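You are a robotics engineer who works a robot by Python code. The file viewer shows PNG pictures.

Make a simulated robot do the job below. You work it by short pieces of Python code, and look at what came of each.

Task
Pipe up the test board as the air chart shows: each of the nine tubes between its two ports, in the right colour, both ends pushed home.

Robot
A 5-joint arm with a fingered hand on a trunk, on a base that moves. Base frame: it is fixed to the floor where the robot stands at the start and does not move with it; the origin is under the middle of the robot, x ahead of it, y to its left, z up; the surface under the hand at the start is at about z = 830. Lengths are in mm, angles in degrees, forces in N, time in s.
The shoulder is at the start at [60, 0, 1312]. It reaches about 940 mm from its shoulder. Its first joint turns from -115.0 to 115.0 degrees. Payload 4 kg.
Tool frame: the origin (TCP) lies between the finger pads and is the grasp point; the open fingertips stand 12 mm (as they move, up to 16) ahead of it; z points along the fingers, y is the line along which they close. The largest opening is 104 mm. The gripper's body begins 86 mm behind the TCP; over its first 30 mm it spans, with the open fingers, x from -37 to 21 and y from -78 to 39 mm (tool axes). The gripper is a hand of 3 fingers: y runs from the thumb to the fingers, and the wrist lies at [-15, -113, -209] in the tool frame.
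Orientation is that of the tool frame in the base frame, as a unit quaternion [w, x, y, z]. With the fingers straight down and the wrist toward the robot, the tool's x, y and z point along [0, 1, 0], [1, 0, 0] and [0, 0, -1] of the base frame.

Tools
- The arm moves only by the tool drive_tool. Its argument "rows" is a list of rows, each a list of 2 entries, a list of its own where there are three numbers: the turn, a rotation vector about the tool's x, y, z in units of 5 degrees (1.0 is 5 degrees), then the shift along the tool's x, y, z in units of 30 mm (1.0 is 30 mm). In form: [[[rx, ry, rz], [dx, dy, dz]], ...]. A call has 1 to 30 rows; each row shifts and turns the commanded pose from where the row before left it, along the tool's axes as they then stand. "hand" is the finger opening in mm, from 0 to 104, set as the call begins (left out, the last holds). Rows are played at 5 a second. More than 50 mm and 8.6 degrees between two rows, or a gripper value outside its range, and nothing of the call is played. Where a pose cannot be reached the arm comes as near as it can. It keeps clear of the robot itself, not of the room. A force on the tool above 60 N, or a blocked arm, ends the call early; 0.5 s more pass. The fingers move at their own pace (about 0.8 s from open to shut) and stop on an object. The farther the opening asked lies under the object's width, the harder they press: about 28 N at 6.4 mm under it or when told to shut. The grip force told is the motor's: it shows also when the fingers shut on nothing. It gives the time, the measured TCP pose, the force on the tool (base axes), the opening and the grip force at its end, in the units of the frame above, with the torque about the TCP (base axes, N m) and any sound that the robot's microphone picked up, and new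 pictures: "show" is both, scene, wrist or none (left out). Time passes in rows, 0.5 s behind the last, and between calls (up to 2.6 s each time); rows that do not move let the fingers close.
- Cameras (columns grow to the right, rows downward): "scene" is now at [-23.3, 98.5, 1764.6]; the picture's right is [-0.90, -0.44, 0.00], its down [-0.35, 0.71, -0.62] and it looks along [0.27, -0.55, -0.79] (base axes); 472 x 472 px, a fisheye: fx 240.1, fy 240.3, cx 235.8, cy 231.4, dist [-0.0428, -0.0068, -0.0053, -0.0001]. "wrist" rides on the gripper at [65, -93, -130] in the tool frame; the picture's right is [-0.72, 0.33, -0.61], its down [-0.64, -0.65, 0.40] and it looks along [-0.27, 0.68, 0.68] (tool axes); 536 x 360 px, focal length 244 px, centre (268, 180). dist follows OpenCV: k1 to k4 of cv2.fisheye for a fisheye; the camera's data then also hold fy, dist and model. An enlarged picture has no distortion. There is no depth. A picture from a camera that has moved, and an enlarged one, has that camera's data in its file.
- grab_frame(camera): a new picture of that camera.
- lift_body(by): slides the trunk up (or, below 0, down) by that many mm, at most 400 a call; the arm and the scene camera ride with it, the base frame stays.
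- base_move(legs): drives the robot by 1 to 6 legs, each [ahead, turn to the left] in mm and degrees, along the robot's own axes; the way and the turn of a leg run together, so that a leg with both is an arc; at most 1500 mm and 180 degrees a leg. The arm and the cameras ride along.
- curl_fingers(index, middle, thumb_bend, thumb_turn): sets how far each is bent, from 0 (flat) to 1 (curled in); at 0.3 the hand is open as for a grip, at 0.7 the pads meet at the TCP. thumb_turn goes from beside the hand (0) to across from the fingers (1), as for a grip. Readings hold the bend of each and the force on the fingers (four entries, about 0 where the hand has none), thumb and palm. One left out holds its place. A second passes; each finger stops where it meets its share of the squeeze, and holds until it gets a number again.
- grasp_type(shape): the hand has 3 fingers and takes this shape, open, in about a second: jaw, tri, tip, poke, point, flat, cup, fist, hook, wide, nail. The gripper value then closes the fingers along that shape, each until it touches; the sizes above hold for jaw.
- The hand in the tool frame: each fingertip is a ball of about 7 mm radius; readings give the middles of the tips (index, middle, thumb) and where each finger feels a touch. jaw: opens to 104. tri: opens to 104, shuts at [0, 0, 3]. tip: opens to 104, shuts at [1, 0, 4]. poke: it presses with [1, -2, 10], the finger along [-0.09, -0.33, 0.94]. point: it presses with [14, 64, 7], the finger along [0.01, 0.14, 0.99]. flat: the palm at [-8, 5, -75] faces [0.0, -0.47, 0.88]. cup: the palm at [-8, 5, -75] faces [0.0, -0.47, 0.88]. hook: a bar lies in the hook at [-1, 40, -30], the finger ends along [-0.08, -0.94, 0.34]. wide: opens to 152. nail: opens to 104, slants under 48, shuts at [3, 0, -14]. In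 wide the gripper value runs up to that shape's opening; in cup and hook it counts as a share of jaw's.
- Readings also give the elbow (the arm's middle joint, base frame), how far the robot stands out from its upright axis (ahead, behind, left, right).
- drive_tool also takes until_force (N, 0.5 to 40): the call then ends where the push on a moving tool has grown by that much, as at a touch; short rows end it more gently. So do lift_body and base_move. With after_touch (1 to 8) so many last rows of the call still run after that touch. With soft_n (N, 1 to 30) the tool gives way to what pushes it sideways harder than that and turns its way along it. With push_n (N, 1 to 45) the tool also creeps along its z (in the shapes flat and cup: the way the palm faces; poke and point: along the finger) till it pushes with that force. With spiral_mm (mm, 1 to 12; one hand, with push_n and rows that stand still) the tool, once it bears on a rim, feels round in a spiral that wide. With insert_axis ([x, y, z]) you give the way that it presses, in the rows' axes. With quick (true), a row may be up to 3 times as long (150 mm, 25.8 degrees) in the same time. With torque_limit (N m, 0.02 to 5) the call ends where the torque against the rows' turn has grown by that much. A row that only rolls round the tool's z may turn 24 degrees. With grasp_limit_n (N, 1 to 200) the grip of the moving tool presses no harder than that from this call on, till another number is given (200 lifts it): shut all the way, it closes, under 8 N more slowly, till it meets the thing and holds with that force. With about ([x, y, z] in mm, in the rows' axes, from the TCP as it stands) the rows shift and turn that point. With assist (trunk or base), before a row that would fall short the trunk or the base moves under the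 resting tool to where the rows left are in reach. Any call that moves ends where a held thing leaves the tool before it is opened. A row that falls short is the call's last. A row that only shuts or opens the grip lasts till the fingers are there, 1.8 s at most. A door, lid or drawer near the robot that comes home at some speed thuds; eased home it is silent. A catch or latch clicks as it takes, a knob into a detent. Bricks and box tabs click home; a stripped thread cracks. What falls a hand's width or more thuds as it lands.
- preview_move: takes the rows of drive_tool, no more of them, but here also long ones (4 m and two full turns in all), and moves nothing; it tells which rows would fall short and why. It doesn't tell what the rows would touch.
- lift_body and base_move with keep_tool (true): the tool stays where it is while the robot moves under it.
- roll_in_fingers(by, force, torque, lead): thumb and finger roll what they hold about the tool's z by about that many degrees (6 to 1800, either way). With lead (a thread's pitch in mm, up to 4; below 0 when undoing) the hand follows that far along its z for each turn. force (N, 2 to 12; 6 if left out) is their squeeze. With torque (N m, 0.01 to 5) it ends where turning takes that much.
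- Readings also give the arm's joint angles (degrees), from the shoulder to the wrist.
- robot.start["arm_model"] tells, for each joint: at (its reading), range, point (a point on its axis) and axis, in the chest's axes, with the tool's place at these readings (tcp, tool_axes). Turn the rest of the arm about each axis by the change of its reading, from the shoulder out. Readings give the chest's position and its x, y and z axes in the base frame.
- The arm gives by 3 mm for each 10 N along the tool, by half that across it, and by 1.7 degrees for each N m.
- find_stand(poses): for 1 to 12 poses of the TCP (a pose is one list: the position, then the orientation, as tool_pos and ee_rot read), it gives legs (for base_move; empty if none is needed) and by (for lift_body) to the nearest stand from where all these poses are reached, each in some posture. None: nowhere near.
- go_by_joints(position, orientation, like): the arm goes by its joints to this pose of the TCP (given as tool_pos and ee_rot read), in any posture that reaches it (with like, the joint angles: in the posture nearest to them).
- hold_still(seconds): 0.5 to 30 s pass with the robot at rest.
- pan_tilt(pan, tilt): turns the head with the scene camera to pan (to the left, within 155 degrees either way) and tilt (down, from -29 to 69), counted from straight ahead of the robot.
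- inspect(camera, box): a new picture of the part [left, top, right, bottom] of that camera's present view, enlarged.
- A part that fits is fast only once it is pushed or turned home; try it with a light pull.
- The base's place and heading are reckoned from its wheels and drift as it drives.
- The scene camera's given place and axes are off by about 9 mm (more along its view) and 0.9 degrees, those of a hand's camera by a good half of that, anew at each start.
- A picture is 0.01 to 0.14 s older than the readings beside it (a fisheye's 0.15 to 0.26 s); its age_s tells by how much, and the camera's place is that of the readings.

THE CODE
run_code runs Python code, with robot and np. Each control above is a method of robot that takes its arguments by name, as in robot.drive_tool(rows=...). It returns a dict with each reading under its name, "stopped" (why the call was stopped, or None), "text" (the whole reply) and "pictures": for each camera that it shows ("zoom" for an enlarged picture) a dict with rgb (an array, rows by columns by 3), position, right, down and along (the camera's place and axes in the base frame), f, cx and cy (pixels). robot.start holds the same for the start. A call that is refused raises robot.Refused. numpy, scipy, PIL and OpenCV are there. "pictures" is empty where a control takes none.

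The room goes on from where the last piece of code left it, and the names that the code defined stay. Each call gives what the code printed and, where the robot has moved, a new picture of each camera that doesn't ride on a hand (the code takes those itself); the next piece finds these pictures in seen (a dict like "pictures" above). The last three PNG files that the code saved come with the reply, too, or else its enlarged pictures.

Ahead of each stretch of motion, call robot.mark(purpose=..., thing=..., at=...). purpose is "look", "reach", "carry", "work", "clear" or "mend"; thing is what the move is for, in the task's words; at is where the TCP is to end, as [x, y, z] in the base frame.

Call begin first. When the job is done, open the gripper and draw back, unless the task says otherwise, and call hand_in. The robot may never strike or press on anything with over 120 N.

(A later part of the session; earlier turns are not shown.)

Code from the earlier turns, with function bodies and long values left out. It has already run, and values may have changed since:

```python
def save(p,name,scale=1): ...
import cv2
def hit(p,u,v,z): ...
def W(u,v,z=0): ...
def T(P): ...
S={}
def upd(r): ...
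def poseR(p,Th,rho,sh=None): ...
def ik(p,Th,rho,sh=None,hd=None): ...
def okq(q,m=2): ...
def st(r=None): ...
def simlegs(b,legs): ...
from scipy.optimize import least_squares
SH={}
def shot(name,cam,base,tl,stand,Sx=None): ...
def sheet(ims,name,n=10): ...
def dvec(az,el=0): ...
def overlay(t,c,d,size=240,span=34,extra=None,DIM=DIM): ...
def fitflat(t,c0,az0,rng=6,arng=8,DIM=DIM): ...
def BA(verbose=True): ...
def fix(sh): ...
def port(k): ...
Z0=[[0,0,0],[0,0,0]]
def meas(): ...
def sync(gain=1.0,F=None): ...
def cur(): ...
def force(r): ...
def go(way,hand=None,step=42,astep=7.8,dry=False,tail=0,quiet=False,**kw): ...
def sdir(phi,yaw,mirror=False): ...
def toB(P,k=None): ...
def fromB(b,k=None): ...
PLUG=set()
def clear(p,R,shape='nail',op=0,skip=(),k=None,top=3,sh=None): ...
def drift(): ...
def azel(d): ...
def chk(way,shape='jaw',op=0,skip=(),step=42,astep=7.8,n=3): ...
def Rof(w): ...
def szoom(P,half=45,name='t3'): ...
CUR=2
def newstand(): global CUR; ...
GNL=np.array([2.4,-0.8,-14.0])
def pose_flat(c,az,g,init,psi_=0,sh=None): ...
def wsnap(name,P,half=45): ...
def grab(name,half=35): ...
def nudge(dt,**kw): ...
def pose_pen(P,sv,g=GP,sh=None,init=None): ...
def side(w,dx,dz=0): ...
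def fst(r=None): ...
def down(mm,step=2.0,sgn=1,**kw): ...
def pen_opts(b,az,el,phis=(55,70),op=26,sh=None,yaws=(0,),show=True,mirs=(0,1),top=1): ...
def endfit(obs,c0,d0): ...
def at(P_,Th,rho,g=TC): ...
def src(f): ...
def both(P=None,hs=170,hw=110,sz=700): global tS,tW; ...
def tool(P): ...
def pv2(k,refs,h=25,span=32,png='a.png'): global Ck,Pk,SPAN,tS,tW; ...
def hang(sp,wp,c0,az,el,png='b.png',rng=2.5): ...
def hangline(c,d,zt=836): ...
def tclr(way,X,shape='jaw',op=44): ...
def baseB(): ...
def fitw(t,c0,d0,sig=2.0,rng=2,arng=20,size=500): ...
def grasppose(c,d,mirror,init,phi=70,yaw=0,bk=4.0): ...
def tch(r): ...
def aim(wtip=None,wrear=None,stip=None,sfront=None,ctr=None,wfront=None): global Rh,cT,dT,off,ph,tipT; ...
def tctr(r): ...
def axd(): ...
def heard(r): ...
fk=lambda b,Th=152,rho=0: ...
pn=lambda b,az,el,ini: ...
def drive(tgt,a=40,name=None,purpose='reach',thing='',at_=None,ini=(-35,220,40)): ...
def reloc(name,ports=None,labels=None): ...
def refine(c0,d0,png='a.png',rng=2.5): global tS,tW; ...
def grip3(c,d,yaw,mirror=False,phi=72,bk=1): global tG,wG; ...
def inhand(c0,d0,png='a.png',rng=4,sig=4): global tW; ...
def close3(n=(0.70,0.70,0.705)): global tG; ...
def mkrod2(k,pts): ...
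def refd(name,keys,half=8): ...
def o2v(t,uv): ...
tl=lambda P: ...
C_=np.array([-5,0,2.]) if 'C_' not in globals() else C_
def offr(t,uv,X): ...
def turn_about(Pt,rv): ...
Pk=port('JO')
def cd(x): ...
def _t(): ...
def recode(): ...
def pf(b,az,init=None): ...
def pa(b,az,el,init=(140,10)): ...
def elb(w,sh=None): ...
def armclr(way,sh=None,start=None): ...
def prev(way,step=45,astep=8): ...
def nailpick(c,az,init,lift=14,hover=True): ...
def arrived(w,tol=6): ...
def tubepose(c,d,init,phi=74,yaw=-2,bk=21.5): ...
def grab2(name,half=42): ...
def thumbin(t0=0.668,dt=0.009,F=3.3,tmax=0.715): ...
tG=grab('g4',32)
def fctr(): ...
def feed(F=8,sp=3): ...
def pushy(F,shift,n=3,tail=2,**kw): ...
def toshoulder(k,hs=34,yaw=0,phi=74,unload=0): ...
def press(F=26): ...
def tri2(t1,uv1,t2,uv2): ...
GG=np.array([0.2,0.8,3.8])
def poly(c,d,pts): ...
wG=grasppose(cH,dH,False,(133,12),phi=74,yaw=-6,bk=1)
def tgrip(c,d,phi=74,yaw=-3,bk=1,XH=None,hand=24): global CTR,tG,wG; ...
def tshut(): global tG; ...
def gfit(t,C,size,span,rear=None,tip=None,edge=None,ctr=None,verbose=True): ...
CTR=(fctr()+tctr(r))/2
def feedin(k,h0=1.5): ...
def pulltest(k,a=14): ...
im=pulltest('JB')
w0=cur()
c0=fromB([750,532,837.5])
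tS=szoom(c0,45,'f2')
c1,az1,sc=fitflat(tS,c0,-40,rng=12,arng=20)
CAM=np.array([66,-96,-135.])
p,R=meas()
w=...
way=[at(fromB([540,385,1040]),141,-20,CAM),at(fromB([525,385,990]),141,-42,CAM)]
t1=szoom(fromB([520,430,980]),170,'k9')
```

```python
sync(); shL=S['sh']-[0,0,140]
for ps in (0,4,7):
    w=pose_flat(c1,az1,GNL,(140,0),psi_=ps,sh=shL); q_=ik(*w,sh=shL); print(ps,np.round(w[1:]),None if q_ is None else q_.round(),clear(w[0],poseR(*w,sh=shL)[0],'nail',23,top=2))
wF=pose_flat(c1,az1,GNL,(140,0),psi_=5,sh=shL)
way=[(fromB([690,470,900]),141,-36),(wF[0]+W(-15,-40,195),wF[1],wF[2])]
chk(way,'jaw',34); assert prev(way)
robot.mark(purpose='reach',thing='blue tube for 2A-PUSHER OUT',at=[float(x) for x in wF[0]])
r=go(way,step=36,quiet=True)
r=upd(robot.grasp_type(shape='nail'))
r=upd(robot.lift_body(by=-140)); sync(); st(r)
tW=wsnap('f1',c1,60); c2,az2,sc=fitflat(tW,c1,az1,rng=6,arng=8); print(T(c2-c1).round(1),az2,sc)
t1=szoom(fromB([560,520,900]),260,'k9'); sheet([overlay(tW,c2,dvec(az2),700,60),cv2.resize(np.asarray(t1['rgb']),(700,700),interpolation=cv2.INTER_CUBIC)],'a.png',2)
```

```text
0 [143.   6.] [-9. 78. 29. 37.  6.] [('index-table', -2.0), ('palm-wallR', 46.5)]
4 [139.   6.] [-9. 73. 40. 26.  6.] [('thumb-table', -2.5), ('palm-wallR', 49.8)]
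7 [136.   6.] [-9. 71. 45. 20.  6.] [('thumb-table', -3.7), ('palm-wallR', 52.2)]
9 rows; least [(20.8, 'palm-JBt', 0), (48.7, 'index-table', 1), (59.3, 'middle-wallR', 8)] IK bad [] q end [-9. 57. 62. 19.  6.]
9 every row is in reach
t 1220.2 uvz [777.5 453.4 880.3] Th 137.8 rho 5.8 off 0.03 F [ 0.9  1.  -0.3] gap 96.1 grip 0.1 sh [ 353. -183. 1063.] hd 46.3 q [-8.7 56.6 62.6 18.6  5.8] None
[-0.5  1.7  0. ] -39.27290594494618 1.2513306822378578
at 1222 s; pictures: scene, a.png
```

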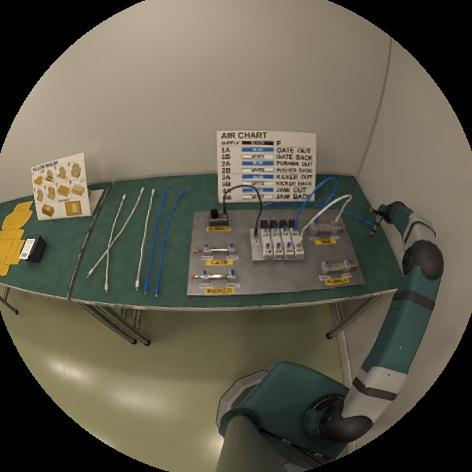

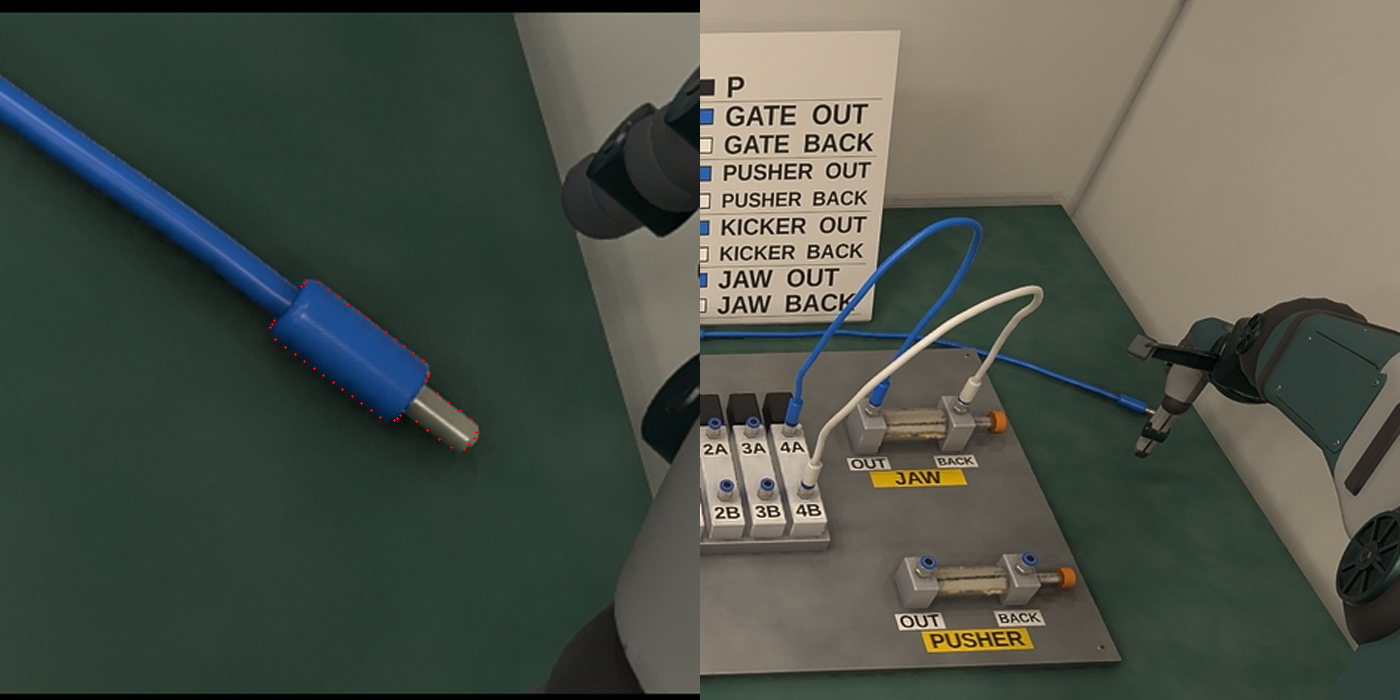

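```python
drag=[pf([765,440,853],-58,(140,20)),pf([760,310,853],-75,(140,25)),pf([730,185,845],-86,(135,35)),pf([708,112,775],-92,(135,40)),pf([700,88,700],-96,(132,45))]
for w in drag: print(np.round(w[1:]),ik(*w).round(),clear(w[0],Rof(w),'nail',12,top=2))
w0=drag[-1]; outw=[(w0[0]+W(4,-15,14),w0[1],w0[2]),(w0[0]+W(20,-48,24),152,0)]
assert all(okq(ik(*w)) for w in drag+outw)
wF=nailpick(c2,az2-3,cur()[1:])
assert S['finger_gap']>3
robot.mark(purpose='carry',thing='blue tube end over the front edge',at=[float(x) for x in drag[-1][0]])
r=go(drag,step=32,astep=6); fst(r)
if not r['stopped'] and arrived(drag[-1]):
    robot.mark(purpose='reach',thing='blue tube end for 2A',at=[float(x) for x in fromB([700,105,690])])
    r=upd(robot.drive_tool(rows=[Z0]*2,hand=50,grasp_limit_n=200))
    r=go(outw,step=25,quiet=True)
    both(fromB([697,105,697]),hs=70,hw=110,sz=700)
```

```text
[141.  23.] [-4. 56. 71. 14. 23.] [('index-table', 13.7), ('palm-wallR', 24.2)]
[137.  37.] [  3.  41. 104.  -8.  37.] [('index-table', 13.8), ('index-wallR', 28.3)]
[135.  42.] [ 10.  32. 129. -26.  42.] [('index-table', 16.0), ('index-wallR', 58.0)]
[134.  43.] [ 15.  42. 137. -45.  43.] [('index-wallR', 80.9), ('index-table', 86.7)]
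[133.  46.] [ 17.  58. 134. -59.  46.] [('index-wallR', 89.8), ('cam-table', 105.2)]
2 every row is in reach
press [-0.2  0.8 -1. ] [0.1 0.1 0.2]
t 1229.6 bend [0.75, 1.0, 0.5, 1.0] tips [[3.6, 9.2, -14.0], [-8.1, -3.3, -57.9], [2.5, -12.6, -16.1]] ff [9.1, 0.1, 6.5, 0.1] gap 6.6 grip 7.0 ([[3.2, 5.9, -11.7], None, [3.4, -6.9, -13.8]], None)
[0.8 0.4 2.7]
t 1230.5 bend [0.75, 1.0, 0.5, 1.0] tips [[3.3, 8.9, -13.2], [-9.6, -1.6, -59.1], [2.5, -12.6, -16.1]] ff [5.6, 0.0, 5.6, 0.0] gap 5.6 grip 7.7 ([[2.9, 4.7, -11.8], None, [2.7, -7.1, -13.9]], None)
[ 0.1 -1.3 -0.6] None
t 1234.6 uvz [719.   59.7 689. ] Th 132.6 rho 45.6 off 0.05 F [ 1.1 -0.5 -0.1] gap 6.3 grip 7.2 sh [ 353. -183. 1063.] hd 46.3 q [ 17.3  57.2 133.8 -58.3  45.8] None
  err [ 1.4 -0.1  2.8] 0.17 deg ff [6.4 0.  0.1 0.1 5.6 0. ] [[3.8, 4.0, -11.9], None, [4.2, -6.9, -14.1]]
t 1234.6 bend [0.75, 1.0, 0.5, 1.0] tips [[4.0, 8.2, -13.6], [-9.6, -1.6, -59.1], [2.7, -12.7, -15.1]] ff [6.4, 0.0, 5.6, 0.0] gap 6.3 grip 7.2 ([[3.8, 4.0, -11.9], None, [4.2, -6.9, -14.1]], None)
at 1240 s; pictures: scene, a.png
```

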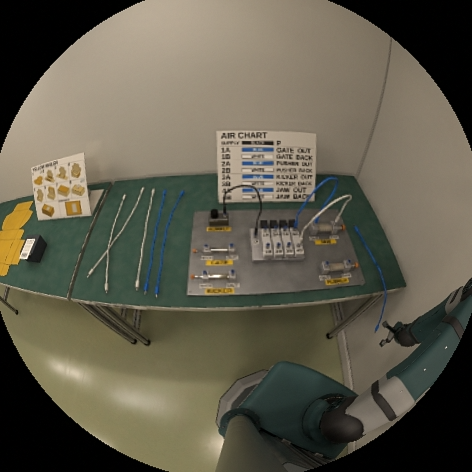

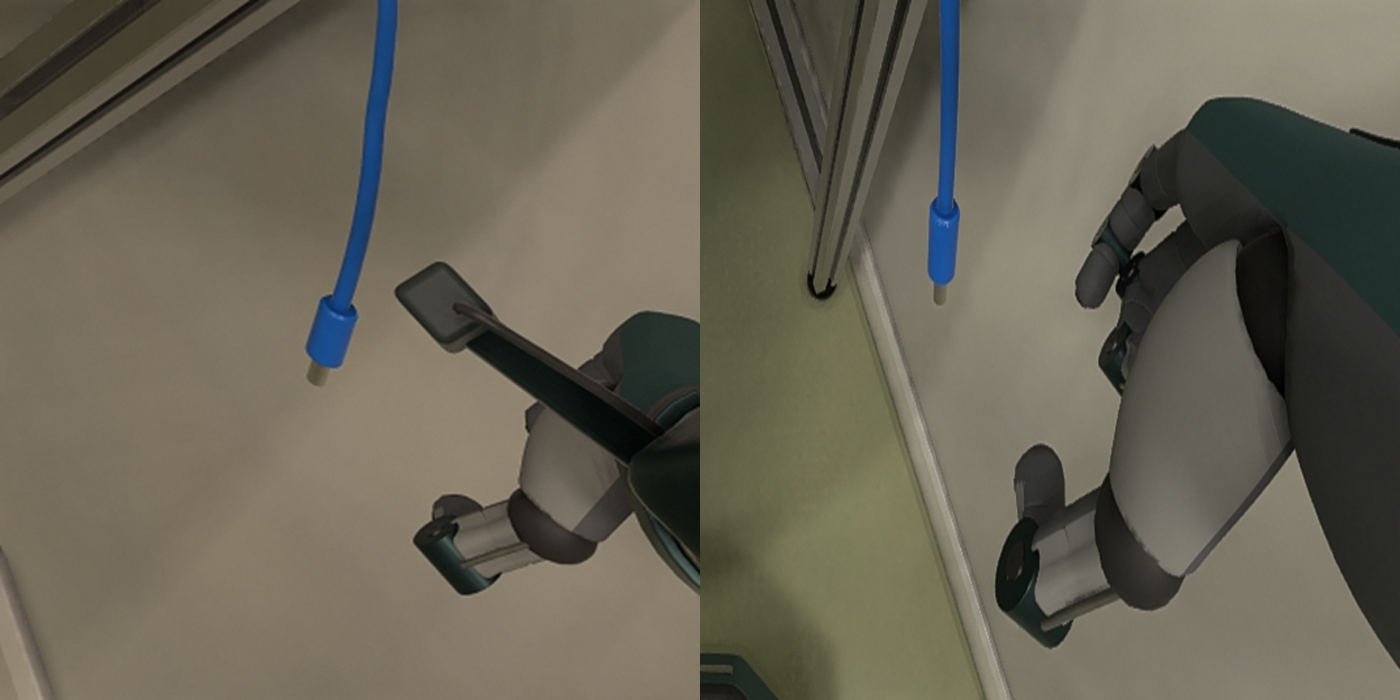

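```python
cH,dH=hang([(316,379),(325,356),(340,307)],[(940,300),(941,276),(945,208)],[697,105,697],-90,-65,rng=1.5)
def tgrasp(cH,dH,phi=74,yaw=-3,bk=4,mirror=False,via=(),XH=None,shape=True,init=None,x0=0.8):
    global wG,tG,CTR,cG,dG,GG
    GG=np.array([x0,0.8,3.8]); sg=-1 if mirror else 1
    wG=grasppose(cH,dH,mirror,cur()[1:] if init is None else init,phi=phi,yaw=yaw,bk=bk); print(np.round(wG[1:]),ik(*wG).round(),clear(wG[0],Rof(wG),'jaw',30,top=1))
    way=list(via)+[side(wG,36*sg)]; chk(way,'jaw',32)
    if XH is not None: tclr(way+[wG],XH,op=28)
    assert prev(way+[wG])
    if shape: r=upd(robot.grasp_type(shape='tri'))
    r=go(way,hand=32,step=38,quiet=True,grasp_limit_n=7); assert not r['stopped']; sync()
    c,d=refine(cH,dH,png='b.png',rng=3)
    if np.linalg.norm(c-cH)>5: print('refit far off'); return None
    d=(d+dH)/np.linalg.norm(d+dH); cG,dG=c,d
    wG=grasppose(c,d,mirror,cur()[1:],phi=phi,yaw=yaw,bk=bk)
    r=go([wG],step=16,hand=24,quiet=True); e=tool(c-bk*d)-GG; print('err',e.round(1))
    if abs(e[0])>1.0: r=nudge([e[0],0,0],quiet=True,tail=1)
    a=grab('g2',36); ct,dt=tool(c),meas()[1].T@d
    r=tshut(); sheet([overlay(a,ct,dt,600,30),overlay(tG,C_,None,600,30)],'a.png',2); return r
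r=tgrasp(cH,dH,init=(155,-5),XH=hangline(cH,dH))
```

```text
B [704.4  99.9 698.4] az,el [-87. -63.] tip [705.6  88.2 675.2] cost 2.0
B [705.   99.9 697.1] az,el [-81.8 -65.2] scores [np.float64(1.09), np.float64(1.0)]
[154. -10.] [ 13.  46. 123. -15. -10.] [('palm-table', 54.7)]
2 rows; least [(59.9, 'middle-wallR', 1), (60.2, 'middle-wallR', 0)] IK bad [] q end [ 18.  46. 122. -14. -10.]
tube clearance [(4.9, 'palm', 6), (12.5, 'palm', 5), (22.7, 'thumb', 4)] of 7
4 every row is in reach
wrist [-1.3  1.2 -1.3] [-85. -64.] 1.02 scene [-1.4  0.5 -0.9] [-85. -63.] 1.14
err [-0.1  0.1 -0.2]
t 1248.0 bend [0.69, 0.7, 0.67, 1.0] tips [[9.7, 9.1, 4.0], [-8.9, 7.4, 4.3], [1.6, -11.3, 2.9]] ff [3.0, 3.5, 5.8, 0.0] gap 5.0 grip 6.9 ([[5.2, 4.9, 1.4], [-4.5, 4.3, 6.5], [1.0, -5.9, 4.4]], None)
   axis pts [[1.4, 1.4, -0.8], [-0.3, 1.3, 8.6], [0.4, -0.5, 5.9]]
t 1248.6 bend [0.69, 0.7, 0.67, 1.0] tips [[9.7, 9.1, 4.0], [-8.9, 7.4, 4.3], [1.6, -11.3, 2.9]] ff [3.0, 3.5, 5.6, 0.1] gap 5.0 grip 7.0 ([[5.2, 5.4, 2.1], [-5.5, 3.3, 6.0], [1.2, -6.3, 3.5]], None)
   axis pts [[1.1, 2.0, 0.4], [-2.1, -0.8, 7.7], [0.8, -0.8, 4.2]]
at 1249 s; pictures: scene, b.png, a.png
```

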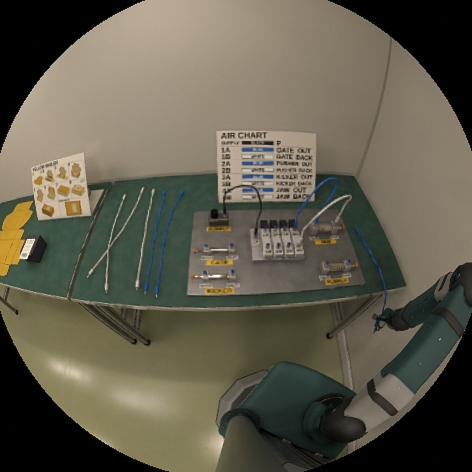

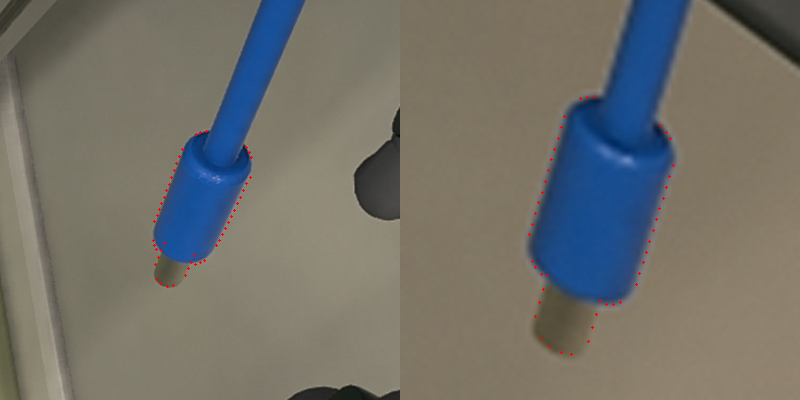

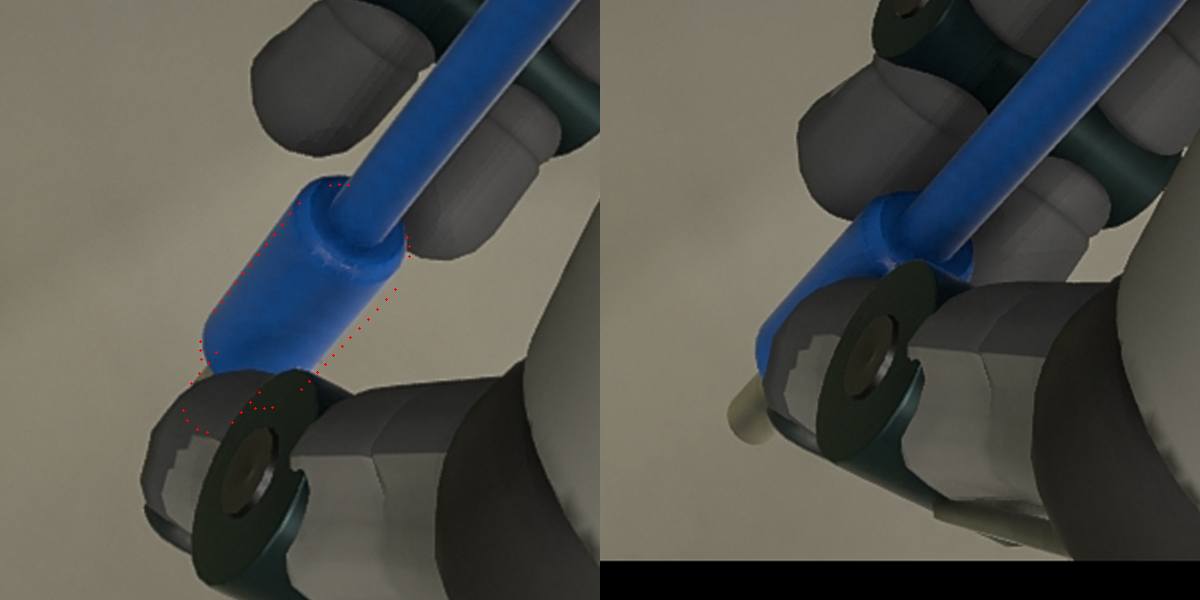

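```python
CTR=(fctr()+tctr(r))/2; dT=sdir(75,-3)
cT,dT=gfit(tG,C_,600,30,rear=(317,246),tip=(153,416)); tipT=cT+26*dT
shU=S['sh']+[0,0,138]
wI=pose_pen(port('2A')+[0,0,16],dT,tipT,init=(135,10),sh=shU); print(np.round(wI[1:]),ik(*wI,sh=shU).round())
way1=[(fromB([700,103,838]),151,-10),(fromB([700,85,980]),144,-13),(fromB([714,38,1074]),140,-18)]
chk(way1); assert prev(way1)
robot.mark(purpose='carry',thing='blue tube end to port 2A',at=[float(x) for x in wI[0]])
r=go(way1,step=38,tail=0,quiet=True); assert not r['stopped']
r=upd(robot.lift_body(by=138)); sync(); fst(r); assert not r['stopped']
way2=[(fromB([712,22,1160]),140,-20),(fromB([700,32,1050]),140,-22),(fromB([655,122,1025]),137,-22),(fromB([585,200,1020]),133,-18),(fromB([470,265,1020]),131,-12),(fromB([340,315,1020]),132,-4),(fromB([275,380,1005]),135,4),(wI[0]+W(-4,-12,22),wI[1],wI[2]),wI]
chk(way2); assert prev(way2)
r=go(way2,step=34,tail=2); tch(r)
t1=szoom(fromB([330,300,860]),230,'k9'); save(t1,'b.png',1.5)
if not r['stopped']: pv2('2A',['1A','2A','3A','2B','1B'],h=22,span=36)
```

```text
c [-0.8 -0.3 12. ] d [-0.22 -0.11  0.97] tip [-6.4 -3.1 37.2] cost 0.7
[135.  18.] [-43.  44. 102. -11.  18.]
11 rows; least [(52.1, 'palm-table', 0), (52.3, 'palm-table', 1), (60.7, 'index-table', 2)] IK bad [] q end [ 20. -13. 129.  24. -18.]
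10 every row is in reach
t 1254.0 bend [0.68, 0.7, 0.67, 1.0] tips [[9.7, 9.1, 4.0], [-8.9, 5.8, 3.6], [-0.5, -11.1, 3.2]] ff [4.6, 4.6, 5.9, 0.1] gap 4.8 grip 6.6 ([[5.7, 5.9, 1.8], [-4.0, 3.1, 9.7], [1.0, -6.2, 3.1]], None)
22 rows; least [(30.5, 'middle-4At', 21), (36.6, 'middle-4At', 20), (46.9, 'index-Pt', 19)] IK bad [] q end [-43.  44. 102. -11.  18.]
21 every row is in reach
t 1260.7 uvz [325.2 431.7 980.7] Th 135.3 rho 16.5 off -0.02 F [-0.6  0.1  0.6] gap 0.2 grip 5.0 sh [ 353. -184. 1200.] hd 46.3 q [-43.9  39.  106.7 -10.3  16.4] stopped in row 27: the held thing left the tool; the commanded pose is now the measured one
  err [ -9.6 -20.7  25.9] 2.21 deg ff [0.  0.  0.  0.  0.  0.1] 
t 1260.7 bend [0.7, 0.71, 0.7, 1.0] tips [[9.4, 4.2, 3.7], [-9.3, 4.4, 4.1], [-0.6, -6.2, 3.7]] ff [0.0, 0.0, 0.0, 0.1] gap 0.2 grip 5.0 ('', 'stopped in row 27: the held thing left the tool; the commanded pose is now the measured one')
at 1262 s; pictures: scene, b.png
```

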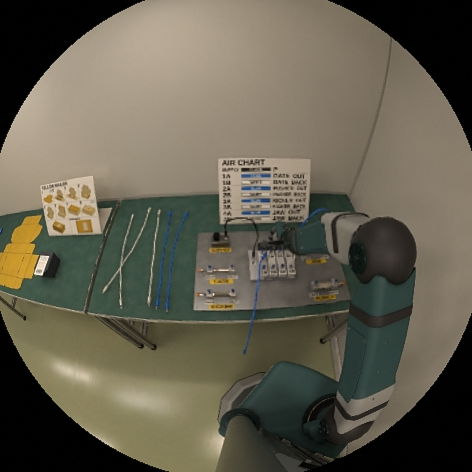

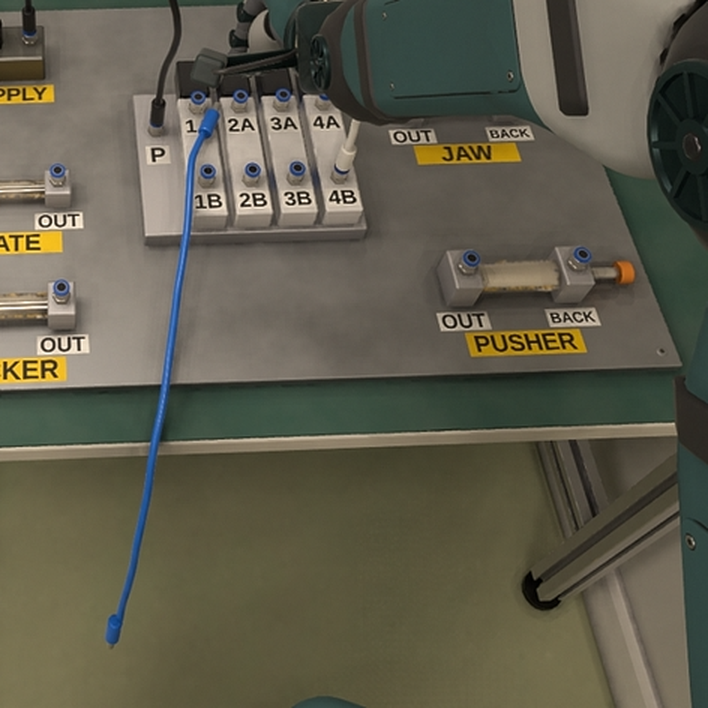

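```python
sync()
for z in (580,600,620,640): print(toB(hit(t1,113/1.5,630/1.5,z)).round())
print('edge',toB(hit(t1,156/1.5,435/1.5,838)).round(),'top end',toB(hit(t1,208/1.5,124/1.5,887)).round())
pen_opts([215,130,615],-100,-78,phis=(70,),yaws=(0,),op=30,show=1,mirs=(1,),top=2);
way=[(fromB([250,360,1010]),137,5),(fromB([130,200,960]),146,-15),(fromB([95,130,850]),150,-25),(fromB([100,105,700]),148,-28)]
chk(way,'jaw',32); armclr(way); assert prev(way)
robot.mark(purpose='mend',thing='blue tube, hanging end, for GATE OUT',at=[float(x) for x in fromB([215,130,615])])
r=go(way,hand=32,step=42)
c0=hit(t1,113/1.5,630/1.5,610); tS=szoom(c0,60,'k9'); w=robot.grab_frame(camera='wrist')['pictures']['wrist']; save(w,'w.png',1.5); save(tS,'s.png',1.2)
```

```text
[176. 133. 580.]
[175. 129. 600.]
[175. 125. 620.]
[174. 122. 640.]
edge [205. 210. 838.] top end [267. 449. 887.]
phi 70 yaw 0 M Th,rho [149. -22.] y [129.  -8.] z [  3. -76.] [-65.  87. 115. -53. -22.] [('palm-table', 59.2), ('palm-board', 130.0)]
phi 70 yaw 0 M Th,rho [232. 140.] y [-41.   6.] z [-120.  -59.] [-62.  99.  59.  73. 140.] [('wrist-table', -68.4), ('wrist-KO', -19.2)]
16 rows; least [(44.6, 'index-Pt', 0), (47.9, 'index-Pt', 1), (49.0, 'middle-table', 11)] IK bad [] q end [-83.  71. 123. -47. -28.]
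arm clearance [(128, [100.0, 105.0, 700.0]), (136, [99.0, 109.0, 721.0])]
15 every row is in reach
t 1266.9 uvz [117.6 104.8 695.8] Th 148.1 rho -27.8 off -0.02 F [ 0.3 -1.1  0.3] gap 30.7 grip 0.0 sh [ 353. -183. 1199.] hd 46.3 q [-83.3  71.9 123.  -46.9 -27.9] None
  err [ 0.1 -0.1 -3.8] 0.11 deg ff [0.  0.  0.1 0.1 0.  0.1]
at 1267 s; pictures: scene, w.png, s.png
```

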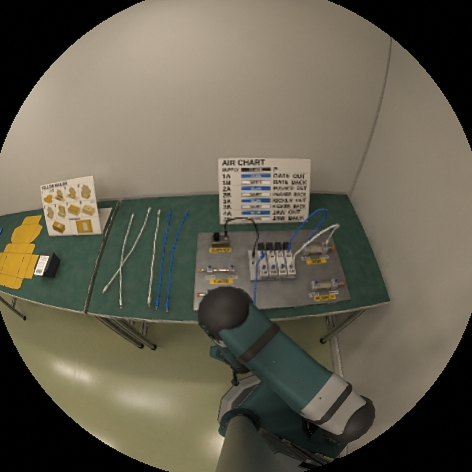

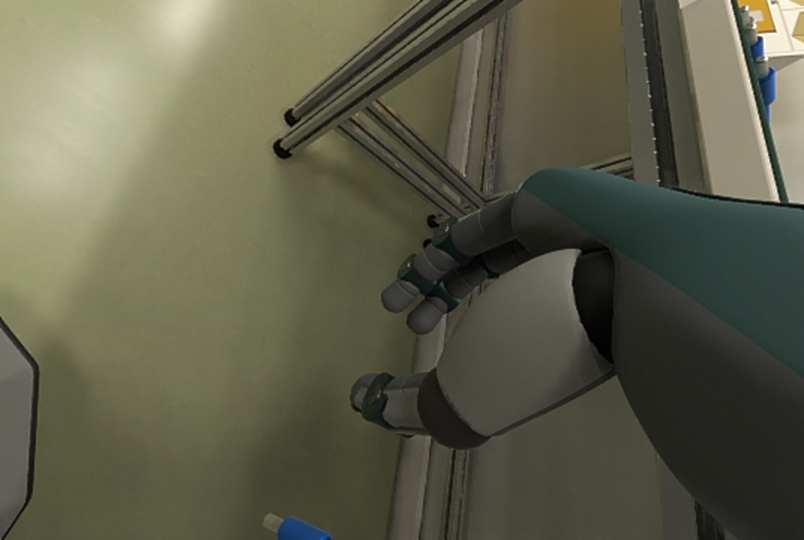

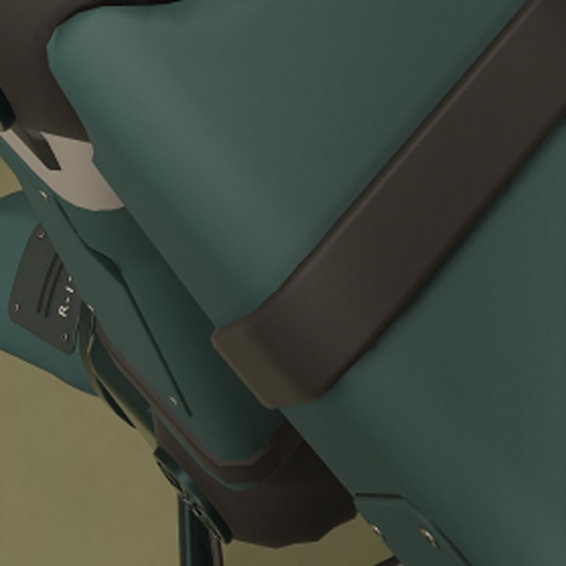

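```python
shot('k10','wrist',w,[],CUR); Wp=fix(SH['k10'])['base']
obs=[(t1,(111.5/1.5,646/1.5),26,1.0),(t1,(112.5/1.5,639/1.5),12.7,1.0),(t1,(115/1.5,619/1.5),-12.7,1.0),(Wp,(267/1.5,520/1.5),26,0.6),(Wp,(284/1.5,528/1.5),12.7,0.6)]
cH,dH=endfit(obs,fromB([175,125,615]),dvec(-110,-75))
wG=grasppose(cH,dH,True,(150,-22),phi=70,yaw=0,bk=2); print(np.round(wG[1:]),ik(*wG).round(),clear(wG[0],Rof(wG),'jaw',30,top=1),np.round(azel(Rof(wG)[:,0])))
XH=poly(cH,dH,[(188,150,740),(198,180,805),(205,210,838),(215,260,848)])
way=[side(wG,-48)]; tclr(way+[wG],XH,op=32); assert prev(way)
r=go(way,step=30); sync()
tW=wsnap('k10',cH,50); c,d,sc,im=fitw(tW,cH,dH,sig=4,rng=5,arng=10); print(T(c-cH).round(1),np.round(azel(d)),sc,tool(c).round(1))
w=robot.grab_frame(camera='wrist')['pictures']['wrist']; save(w,'w.png',1.5); sheet([im],'a.png',1)
```

```text
B [179.1 117.7 649.4] az,el [-75. -61.] tip [183.1 105.7 626.7] cost 182.6
[168. -22.] [-71.  75. 113. -21. -22.] [('palm-table', 32.8)] [-131.   -5.]
tube clearance [(6.4, 'palm', 9), (12.3, 'palm', 8), (18.6, 'middle', 7)] of 10
4 every row is in reach
t 1268.3 uvz [166.   80.4 650.4] Th 167.5 rho -22.5 off 0.07 F [-1.1 -0.7 -0.5] gap 30.7 grip 0.1 sh [ 353. -183. 1199.] hd 46.3 q [-78.9  76.1 114.6 -23.2 -22.6] None
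  err [ 0.4  1.4 -0.6] 0.05 deg ff [0.1 0.  0.  0.1 0.1 0. ] 
[10.   2.3  5.3] [-56. -50.] 0.4691905347915427 [-52.3 -14.2   6.9]
at 1268 s; pictures: scene, w.png, a.png
```

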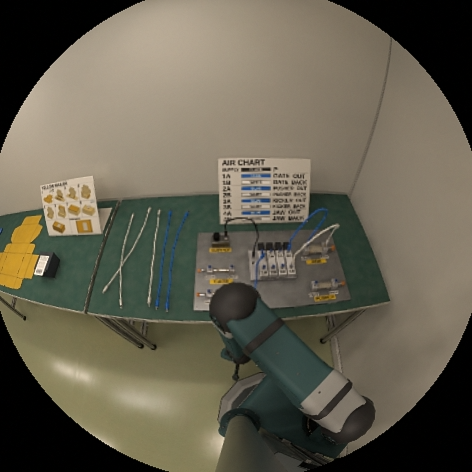

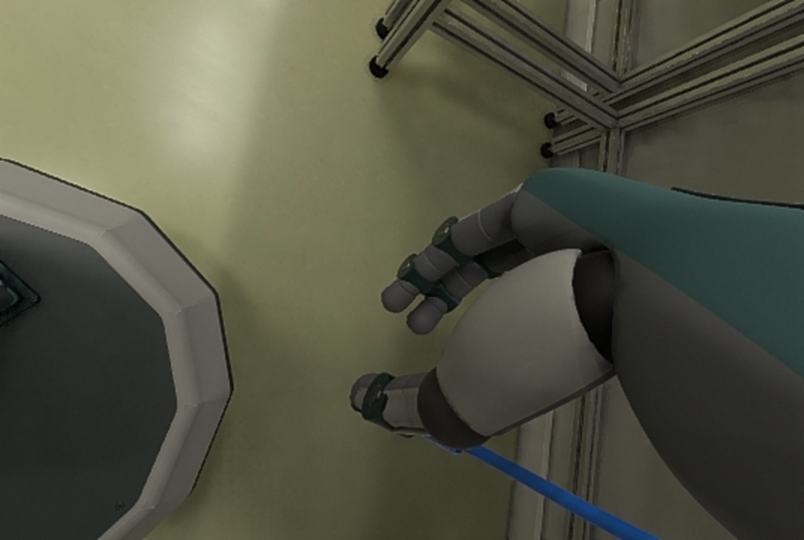

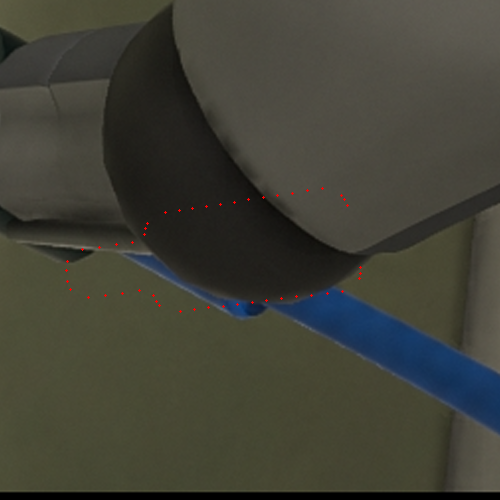

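```python
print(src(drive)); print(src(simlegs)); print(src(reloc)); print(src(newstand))
tgt=np.array([-135,-215,50.]); b0=baseB()
q_=least_squares(lambda x:(simlegs(b0,[[-40,x[0]],[x[1],0],[-40,x[2]]])-tgt)*[1,1,3],(-50,-400,50)); print(q_.x.round(1),q_.cost)
w0=cur(); way=[(side(w0,-35)[0]+[0,0,30],160,-22),(fromB([85,115,840]),150,-20),(fromB([120,175,990]),144,-10)]
chk(way,'jaw',32); armclr(way); tclr(way,XH,op=32); prev(way)
print(azel(way[-1][0]-S['sh'])[0]+drift()-b0[2])
```

```text
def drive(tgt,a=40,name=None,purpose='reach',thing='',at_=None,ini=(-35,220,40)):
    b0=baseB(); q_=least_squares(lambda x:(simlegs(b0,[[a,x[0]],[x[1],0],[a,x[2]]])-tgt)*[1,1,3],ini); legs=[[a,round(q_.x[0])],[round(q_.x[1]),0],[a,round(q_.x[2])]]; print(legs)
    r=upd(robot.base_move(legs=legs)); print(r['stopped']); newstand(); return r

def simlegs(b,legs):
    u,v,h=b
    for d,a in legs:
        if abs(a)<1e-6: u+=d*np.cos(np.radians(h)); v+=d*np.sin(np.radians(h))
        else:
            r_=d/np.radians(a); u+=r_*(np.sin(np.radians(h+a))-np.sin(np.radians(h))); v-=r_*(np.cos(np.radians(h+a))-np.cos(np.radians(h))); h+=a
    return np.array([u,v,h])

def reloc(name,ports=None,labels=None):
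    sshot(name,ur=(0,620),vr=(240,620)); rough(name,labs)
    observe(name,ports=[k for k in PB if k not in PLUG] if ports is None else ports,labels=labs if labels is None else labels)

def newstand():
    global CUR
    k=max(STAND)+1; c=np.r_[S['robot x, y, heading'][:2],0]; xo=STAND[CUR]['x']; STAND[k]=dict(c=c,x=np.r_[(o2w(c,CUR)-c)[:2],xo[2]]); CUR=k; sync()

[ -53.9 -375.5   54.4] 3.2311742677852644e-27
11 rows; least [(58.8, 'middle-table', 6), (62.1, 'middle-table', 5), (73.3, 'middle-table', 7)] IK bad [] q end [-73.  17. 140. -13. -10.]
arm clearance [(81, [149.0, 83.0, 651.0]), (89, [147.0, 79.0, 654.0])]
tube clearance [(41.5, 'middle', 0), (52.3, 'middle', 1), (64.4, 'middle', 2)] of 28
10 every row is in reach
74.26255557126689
at 1268 s; pictures: scene
```

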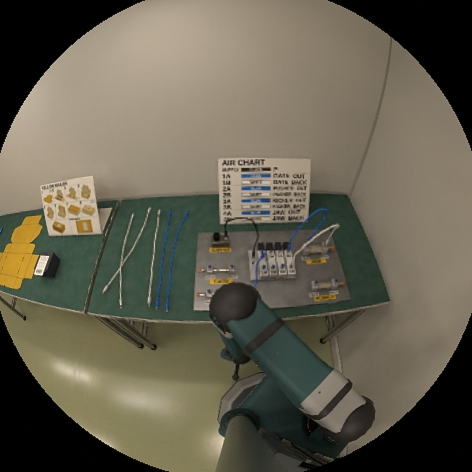

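```python
def _t(): pass
print(_t.__code__.co_filename)
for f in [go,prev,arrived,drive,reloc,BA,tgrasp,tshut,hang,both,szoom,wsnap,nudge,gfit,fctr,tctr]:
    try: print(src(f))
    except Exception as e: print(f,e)
```

```text
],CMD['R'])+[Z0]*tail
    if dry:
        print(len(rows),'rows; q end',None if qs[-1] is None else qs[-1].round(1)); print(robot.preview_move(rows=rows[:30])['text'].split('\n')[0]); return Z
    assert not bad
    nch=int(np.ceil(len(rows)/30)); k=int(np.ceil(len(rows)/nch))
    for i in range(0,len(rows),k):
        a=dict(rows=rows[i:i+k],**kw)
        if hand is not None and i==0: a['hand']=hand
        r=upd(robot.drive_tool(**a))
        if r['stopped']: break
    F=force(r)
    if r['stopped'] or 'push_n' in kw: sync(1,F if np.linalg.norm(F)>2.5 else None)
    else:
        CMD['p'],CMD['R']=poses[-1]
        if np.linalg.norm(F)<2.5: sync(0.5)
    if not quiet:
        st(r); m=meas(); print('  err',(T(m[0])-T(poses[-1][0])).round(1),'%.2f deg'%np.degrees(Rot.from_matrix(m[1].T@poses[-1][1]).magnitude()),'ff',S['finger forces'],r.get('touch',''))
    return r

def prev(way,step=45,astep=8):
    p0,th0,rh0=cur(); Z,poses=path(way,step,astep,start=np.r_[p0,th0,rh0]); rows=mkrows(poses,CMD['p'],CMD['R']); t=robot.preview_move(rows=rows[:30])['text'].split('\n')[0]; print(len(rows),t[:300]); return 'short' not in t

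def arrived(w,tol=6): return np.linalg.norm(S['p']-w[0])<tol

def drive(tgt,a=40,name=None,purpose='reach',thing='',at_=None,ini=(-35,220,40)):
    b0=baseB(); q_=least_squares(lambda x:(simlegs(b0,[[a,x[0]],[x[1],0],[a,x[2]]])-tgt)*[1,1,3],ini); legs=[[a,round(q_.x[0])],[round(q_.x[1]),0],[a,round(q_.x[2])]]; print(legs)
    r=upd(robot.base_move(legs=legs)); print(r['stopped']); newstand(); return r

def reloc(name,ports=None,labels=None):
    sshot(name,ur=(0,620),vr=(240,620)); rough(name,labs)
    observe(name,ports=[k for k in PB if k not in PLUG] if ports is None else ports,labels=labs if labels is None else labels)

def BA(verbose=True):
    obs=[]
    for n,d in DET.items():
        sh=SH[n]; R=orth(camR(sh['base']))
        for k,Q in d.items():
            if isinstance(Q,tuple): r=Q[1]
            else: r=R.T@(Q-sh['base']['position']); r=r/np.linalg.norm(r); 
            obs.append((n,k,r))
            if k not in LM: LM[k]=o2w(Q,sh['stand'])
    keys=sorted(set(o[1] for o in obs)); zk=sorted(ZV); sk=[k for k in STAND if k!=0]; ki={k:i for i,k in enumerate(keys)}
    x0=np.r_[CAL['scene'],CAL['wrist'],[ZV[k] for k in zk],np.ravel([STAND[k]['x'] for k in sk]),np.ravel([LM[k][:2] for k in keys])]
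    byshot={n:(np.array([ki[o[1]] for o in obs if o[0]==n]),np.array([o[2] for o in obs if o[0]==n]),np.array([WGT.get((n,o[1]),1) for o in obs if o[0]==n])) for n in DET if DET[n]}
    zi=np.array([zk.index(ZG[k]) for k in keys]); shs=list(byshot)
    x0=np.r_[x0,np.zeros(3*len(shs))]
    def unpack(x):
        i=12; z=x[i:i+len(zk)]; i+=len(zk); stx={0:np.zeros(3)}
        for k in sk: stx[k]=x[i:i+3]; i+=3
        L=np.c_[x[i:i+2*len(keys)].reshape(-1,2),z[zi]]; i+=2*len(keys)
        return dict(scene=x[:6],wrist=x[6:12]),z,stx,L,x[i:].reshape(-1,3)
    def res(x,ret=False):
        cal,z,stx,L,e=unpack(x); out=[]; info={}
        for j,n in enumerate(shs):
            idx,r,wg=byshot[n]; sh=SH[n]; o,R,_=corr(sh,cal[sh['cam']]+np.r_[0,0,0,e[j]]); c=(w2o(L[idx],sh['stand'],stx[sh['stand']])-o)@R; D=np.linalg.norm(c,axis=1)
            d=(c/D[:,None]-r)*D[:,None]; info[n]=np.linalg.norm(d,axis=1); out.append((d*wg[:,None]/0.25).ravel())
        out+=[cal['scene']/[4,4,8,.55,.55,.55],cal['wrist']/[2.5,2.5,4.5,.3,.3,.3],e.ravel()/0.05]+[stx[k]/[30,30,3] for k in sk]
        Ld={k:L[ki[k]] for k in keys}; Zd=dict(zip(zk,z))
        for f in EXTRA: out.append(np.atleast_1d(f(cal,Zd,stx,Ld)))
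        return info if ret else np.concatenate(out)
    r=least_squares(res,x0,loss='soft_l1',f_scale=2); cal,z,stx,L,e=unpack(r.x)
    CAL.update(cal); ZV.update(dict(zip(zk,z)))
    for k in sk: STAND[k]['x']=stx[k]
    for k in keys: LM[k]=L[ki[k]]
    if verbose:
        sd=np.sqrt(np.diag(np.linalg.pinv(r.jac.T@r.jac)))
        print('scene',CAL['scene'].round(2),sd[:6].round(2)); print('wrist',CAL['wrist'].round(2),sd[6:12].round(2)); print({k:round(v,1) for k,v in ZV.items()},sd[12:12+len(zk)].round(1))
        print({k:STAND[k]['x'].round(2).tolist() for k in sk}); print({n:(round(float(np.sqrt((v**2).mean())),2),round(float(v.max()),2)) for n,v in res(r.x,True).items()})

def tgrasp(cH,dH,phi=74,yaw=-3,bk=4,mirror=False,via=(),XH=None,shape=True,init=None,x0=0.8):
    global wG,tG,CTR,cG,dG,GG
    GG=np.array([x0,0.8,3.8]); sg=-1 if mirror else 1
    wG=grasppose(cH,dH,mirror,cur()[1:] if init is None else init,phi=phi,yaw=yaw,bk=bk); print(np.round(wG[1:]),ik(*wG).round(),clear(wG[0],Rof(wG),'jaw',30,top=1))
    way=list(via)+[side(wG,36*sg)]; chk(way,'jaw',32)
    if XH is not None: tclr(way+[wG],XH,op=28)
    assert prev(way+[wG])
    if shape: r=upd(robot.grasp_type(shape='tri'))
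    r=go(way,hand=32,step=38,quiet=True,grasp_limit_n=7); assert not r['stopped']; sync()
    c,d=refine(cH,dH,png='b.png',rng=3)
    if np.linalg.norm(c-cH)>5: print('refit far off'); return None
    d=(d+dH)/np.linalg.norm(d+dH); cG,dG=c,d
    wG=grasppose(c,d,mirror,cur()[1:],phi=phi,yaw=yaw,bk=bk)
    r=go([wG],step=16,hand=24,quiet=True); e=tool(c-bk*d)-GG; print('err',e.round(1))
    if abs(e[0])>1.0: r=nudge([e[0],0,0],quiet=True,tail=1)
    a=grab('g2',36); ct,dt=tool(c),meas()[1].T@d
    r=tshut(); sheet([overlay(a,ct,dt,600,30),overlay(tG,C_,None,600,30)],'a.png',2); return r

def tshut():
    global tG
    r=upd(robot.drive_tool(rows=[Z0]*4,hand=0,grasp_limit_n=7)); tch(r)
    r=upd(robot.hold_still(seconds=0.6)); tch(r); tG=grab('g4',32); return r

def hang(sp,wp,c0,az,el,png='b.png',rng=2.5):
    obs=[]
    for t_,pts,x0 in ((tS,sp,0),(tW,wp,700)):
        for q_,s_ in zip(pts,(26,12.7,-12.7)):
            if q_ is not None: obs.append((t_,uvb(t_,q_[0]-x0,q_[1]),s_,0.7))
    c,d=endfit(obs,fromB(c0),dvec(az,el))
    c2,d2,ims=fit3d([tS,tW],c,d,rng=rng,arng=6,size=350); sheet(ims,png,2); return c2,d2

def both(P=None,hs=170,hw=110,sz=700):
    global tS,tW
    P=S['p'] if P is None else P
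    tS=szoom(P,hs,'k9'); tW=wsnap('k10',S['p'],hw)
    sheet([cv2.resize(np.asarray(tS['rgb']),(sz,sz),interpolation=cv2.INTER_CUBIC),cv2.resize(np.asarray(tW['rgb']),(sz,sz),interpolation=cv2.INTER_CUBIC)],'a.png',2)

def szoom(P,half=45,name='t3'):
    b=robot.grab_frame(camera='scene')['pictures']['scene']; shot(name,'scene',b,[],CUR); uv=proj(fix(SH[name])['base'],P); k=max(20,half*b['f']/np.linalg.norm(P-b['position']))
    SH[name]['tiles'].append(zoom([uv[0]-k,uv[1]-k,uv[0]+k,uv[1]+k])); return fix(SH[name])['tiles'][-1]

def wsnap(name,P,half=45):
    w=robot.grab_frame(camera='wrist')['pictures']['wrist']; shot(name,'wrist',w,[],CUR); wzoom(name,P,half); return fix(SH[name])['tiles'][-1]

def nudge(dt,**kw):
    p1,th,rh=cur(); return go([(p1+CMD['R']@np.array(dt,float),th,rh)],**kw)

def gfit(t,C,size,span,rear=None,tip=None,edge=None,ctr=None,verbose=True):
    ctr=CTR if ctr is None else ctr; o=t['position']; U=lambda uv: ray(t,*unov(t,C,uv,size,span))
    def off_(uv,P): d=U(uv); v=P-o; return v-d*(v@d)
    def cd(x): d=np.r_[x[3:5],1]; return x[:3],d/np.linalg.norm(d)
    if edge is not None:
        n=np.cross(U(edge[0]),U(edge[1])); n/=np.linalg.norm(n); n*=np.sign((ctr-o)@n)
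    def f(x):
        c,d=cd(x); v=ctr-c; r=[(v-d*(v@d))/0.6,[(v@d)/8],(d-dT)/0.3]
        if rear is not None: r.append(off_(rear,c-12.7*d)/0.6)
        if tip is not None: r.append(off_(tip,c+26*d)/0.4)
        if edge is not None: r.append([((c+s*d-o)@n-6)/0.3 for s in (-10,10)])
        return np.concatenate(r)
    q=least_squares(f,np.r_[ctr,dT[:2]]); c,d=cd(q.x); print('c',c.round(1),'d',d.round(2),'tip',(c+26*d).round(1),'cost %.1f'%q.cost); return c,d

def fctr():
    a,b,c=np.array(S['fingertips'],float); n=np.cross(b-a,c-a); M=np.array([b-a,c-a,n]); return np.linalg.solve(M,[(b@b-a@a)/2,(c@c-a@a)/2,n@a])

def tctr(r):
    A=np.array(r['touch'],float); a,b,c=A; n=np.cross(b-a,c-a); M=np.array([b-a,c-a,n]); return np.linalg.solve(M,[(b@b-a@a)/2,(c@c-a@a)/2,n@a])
at 1268 s; pictures: none, as the robot has not moved
```

```python
def _t(): pass
print(_t.__code__.co_filename)
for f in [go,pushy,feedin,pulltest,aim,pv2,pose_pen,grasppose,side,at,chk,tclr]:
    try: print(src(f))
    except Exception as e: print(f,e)
```

```text
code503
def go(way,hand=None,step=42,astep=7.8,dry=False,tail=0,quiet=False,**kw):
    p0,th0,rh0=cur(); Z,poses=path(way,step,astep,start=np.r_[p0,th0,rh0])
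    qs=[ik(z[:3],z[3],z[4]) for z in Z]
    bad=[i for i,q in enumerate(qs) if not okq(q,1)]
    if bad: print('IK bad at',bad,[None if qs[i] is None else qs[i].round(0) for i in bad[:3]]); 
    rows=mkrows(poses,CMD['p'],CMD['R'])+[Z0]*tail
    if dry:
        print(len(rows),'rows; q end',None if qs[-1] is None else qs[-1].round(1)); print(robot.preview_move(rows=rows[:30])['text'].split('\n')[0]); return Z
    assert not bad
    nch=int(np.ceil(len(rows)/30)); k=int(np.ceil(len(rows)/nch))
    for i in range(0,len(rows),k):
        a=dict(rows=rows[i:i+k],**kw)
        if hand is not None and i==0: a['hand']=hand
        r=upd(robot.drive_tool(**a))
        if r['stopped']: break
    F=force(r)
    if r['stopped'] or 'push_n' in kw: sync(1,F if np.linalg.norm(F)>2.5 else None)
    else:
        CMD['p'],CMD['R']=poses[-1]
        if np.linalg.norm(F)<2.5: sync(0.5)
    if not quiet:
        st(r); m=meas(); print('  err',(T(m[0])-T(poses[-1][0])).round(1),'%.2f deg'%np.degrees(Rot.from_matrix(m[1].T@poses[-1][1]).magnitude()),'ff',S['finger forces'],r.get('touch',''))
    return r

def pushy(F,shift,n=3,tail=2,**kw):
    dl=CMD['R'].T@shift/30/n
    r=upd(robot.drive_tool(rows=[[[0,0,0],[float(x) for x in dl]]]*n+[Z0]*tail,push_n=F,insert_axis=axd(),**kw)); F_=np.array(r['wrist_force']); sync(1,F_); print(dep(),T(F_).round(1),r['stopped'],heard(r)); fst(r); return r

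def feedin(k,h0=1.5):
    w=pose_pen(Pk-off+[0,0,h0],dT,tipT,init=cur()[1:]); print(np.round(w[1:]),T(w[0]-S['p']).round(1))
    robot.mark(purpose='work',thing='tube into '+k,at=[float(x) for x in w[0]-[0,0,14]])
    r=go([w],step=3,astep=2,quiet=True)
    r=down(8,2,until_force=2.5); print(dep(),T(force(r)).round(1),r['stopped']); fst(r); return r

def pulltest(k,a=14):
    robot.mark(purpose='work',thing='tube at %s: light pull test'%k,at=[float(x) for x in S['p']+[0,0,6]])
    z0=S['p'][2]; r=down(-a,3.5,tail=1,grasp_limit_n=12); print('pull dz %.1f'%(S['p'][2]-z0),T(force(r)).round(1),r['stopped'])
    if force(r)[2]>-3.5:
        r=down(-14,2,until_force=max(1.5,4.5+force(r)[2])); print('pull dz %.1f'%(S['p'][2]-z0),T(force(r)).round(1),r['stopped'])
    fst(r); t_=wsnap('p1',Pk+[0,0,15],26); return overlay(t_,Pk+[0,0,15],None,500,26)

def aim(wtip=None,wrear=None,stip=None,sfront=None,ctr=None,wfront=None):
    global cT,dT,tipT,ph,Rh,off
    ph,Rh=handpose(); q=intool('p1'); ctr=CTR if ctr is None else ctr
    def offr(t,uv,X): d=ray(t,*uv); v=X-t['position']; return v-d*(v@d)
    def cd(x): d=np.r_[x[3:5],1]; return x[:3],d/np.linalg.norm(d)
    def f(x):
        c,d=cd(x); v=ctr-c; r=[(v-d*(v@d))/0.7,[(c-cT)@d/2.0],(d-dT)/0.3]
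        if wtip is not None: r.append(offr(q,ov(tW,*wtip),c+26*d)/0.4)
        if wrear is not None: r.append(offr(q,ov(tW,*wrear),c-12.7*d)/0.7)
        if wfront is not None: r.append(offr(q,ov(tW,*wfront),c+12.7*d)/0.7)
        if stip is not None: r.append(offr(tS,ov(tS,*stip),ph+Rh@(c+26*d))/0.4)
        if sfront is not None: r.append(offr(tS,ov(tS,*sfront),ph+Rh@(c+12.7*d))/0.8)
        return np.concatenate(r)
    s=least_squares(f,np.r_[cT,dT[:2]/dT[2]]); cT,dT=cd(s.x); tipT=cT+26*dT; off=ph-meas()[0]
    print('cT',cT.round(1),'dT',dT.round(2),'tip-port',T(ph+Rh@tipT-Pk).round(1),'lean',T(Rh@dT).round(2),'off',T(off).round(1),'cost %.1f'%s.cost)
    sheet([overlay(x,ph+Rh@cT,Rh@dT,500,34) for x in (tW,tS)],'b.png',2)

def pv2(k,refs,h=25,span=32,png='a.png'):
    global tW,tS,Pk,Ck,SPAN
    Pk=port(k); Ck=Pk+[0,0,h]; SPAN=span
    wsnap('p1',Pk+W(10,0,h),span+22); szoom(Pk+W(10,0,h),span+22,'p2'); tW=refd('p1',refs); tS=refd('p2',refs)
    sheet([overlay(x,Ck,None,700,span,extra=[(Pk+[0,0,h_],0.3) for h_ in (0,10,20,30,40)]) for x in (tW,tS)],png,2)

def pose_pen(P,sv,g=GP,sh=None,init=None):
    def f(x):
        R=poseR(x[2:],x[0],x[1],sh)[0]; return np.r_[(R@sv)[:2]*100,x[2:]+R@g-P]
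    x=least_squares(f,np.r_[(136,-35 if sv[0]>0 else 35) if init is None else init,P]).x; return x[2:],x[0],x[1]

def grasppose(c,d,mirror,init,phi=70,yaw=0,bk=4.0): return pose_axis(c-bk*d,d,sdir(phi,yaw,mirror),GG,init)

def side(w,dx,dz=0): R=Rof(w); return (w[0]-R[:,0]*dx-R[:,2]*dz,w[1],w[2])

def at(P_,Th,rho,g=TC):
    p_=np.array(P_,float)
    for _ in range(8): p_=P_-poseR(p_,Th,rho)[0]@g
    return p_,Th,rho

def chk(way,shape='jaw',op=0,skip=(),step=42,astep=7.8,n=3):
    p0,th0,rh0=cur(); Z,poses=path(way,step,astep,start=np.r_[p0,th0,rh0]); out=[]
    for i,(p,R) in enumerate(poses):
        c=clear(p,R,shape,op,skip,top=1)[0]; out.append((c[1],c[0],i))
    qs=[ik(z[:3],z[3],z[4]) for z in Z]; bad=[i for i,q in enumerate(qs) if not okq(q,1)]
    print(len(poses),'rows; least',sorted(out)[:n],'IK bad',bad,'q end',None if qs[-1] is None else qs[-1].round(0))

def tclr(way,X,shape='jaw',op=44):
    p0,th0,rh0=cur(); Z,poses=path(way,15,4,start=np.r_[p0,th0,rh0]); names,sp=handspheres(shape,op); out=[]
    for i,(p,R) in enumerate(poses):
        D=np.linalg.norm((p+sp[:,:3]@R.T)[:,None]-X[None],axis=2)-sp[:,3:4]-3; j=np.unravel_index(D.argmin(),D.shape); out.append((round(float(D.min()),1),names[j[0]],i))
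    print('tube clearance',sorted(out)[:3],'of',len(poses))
at 1268 s; pictures: none, as the robot has not moved
```

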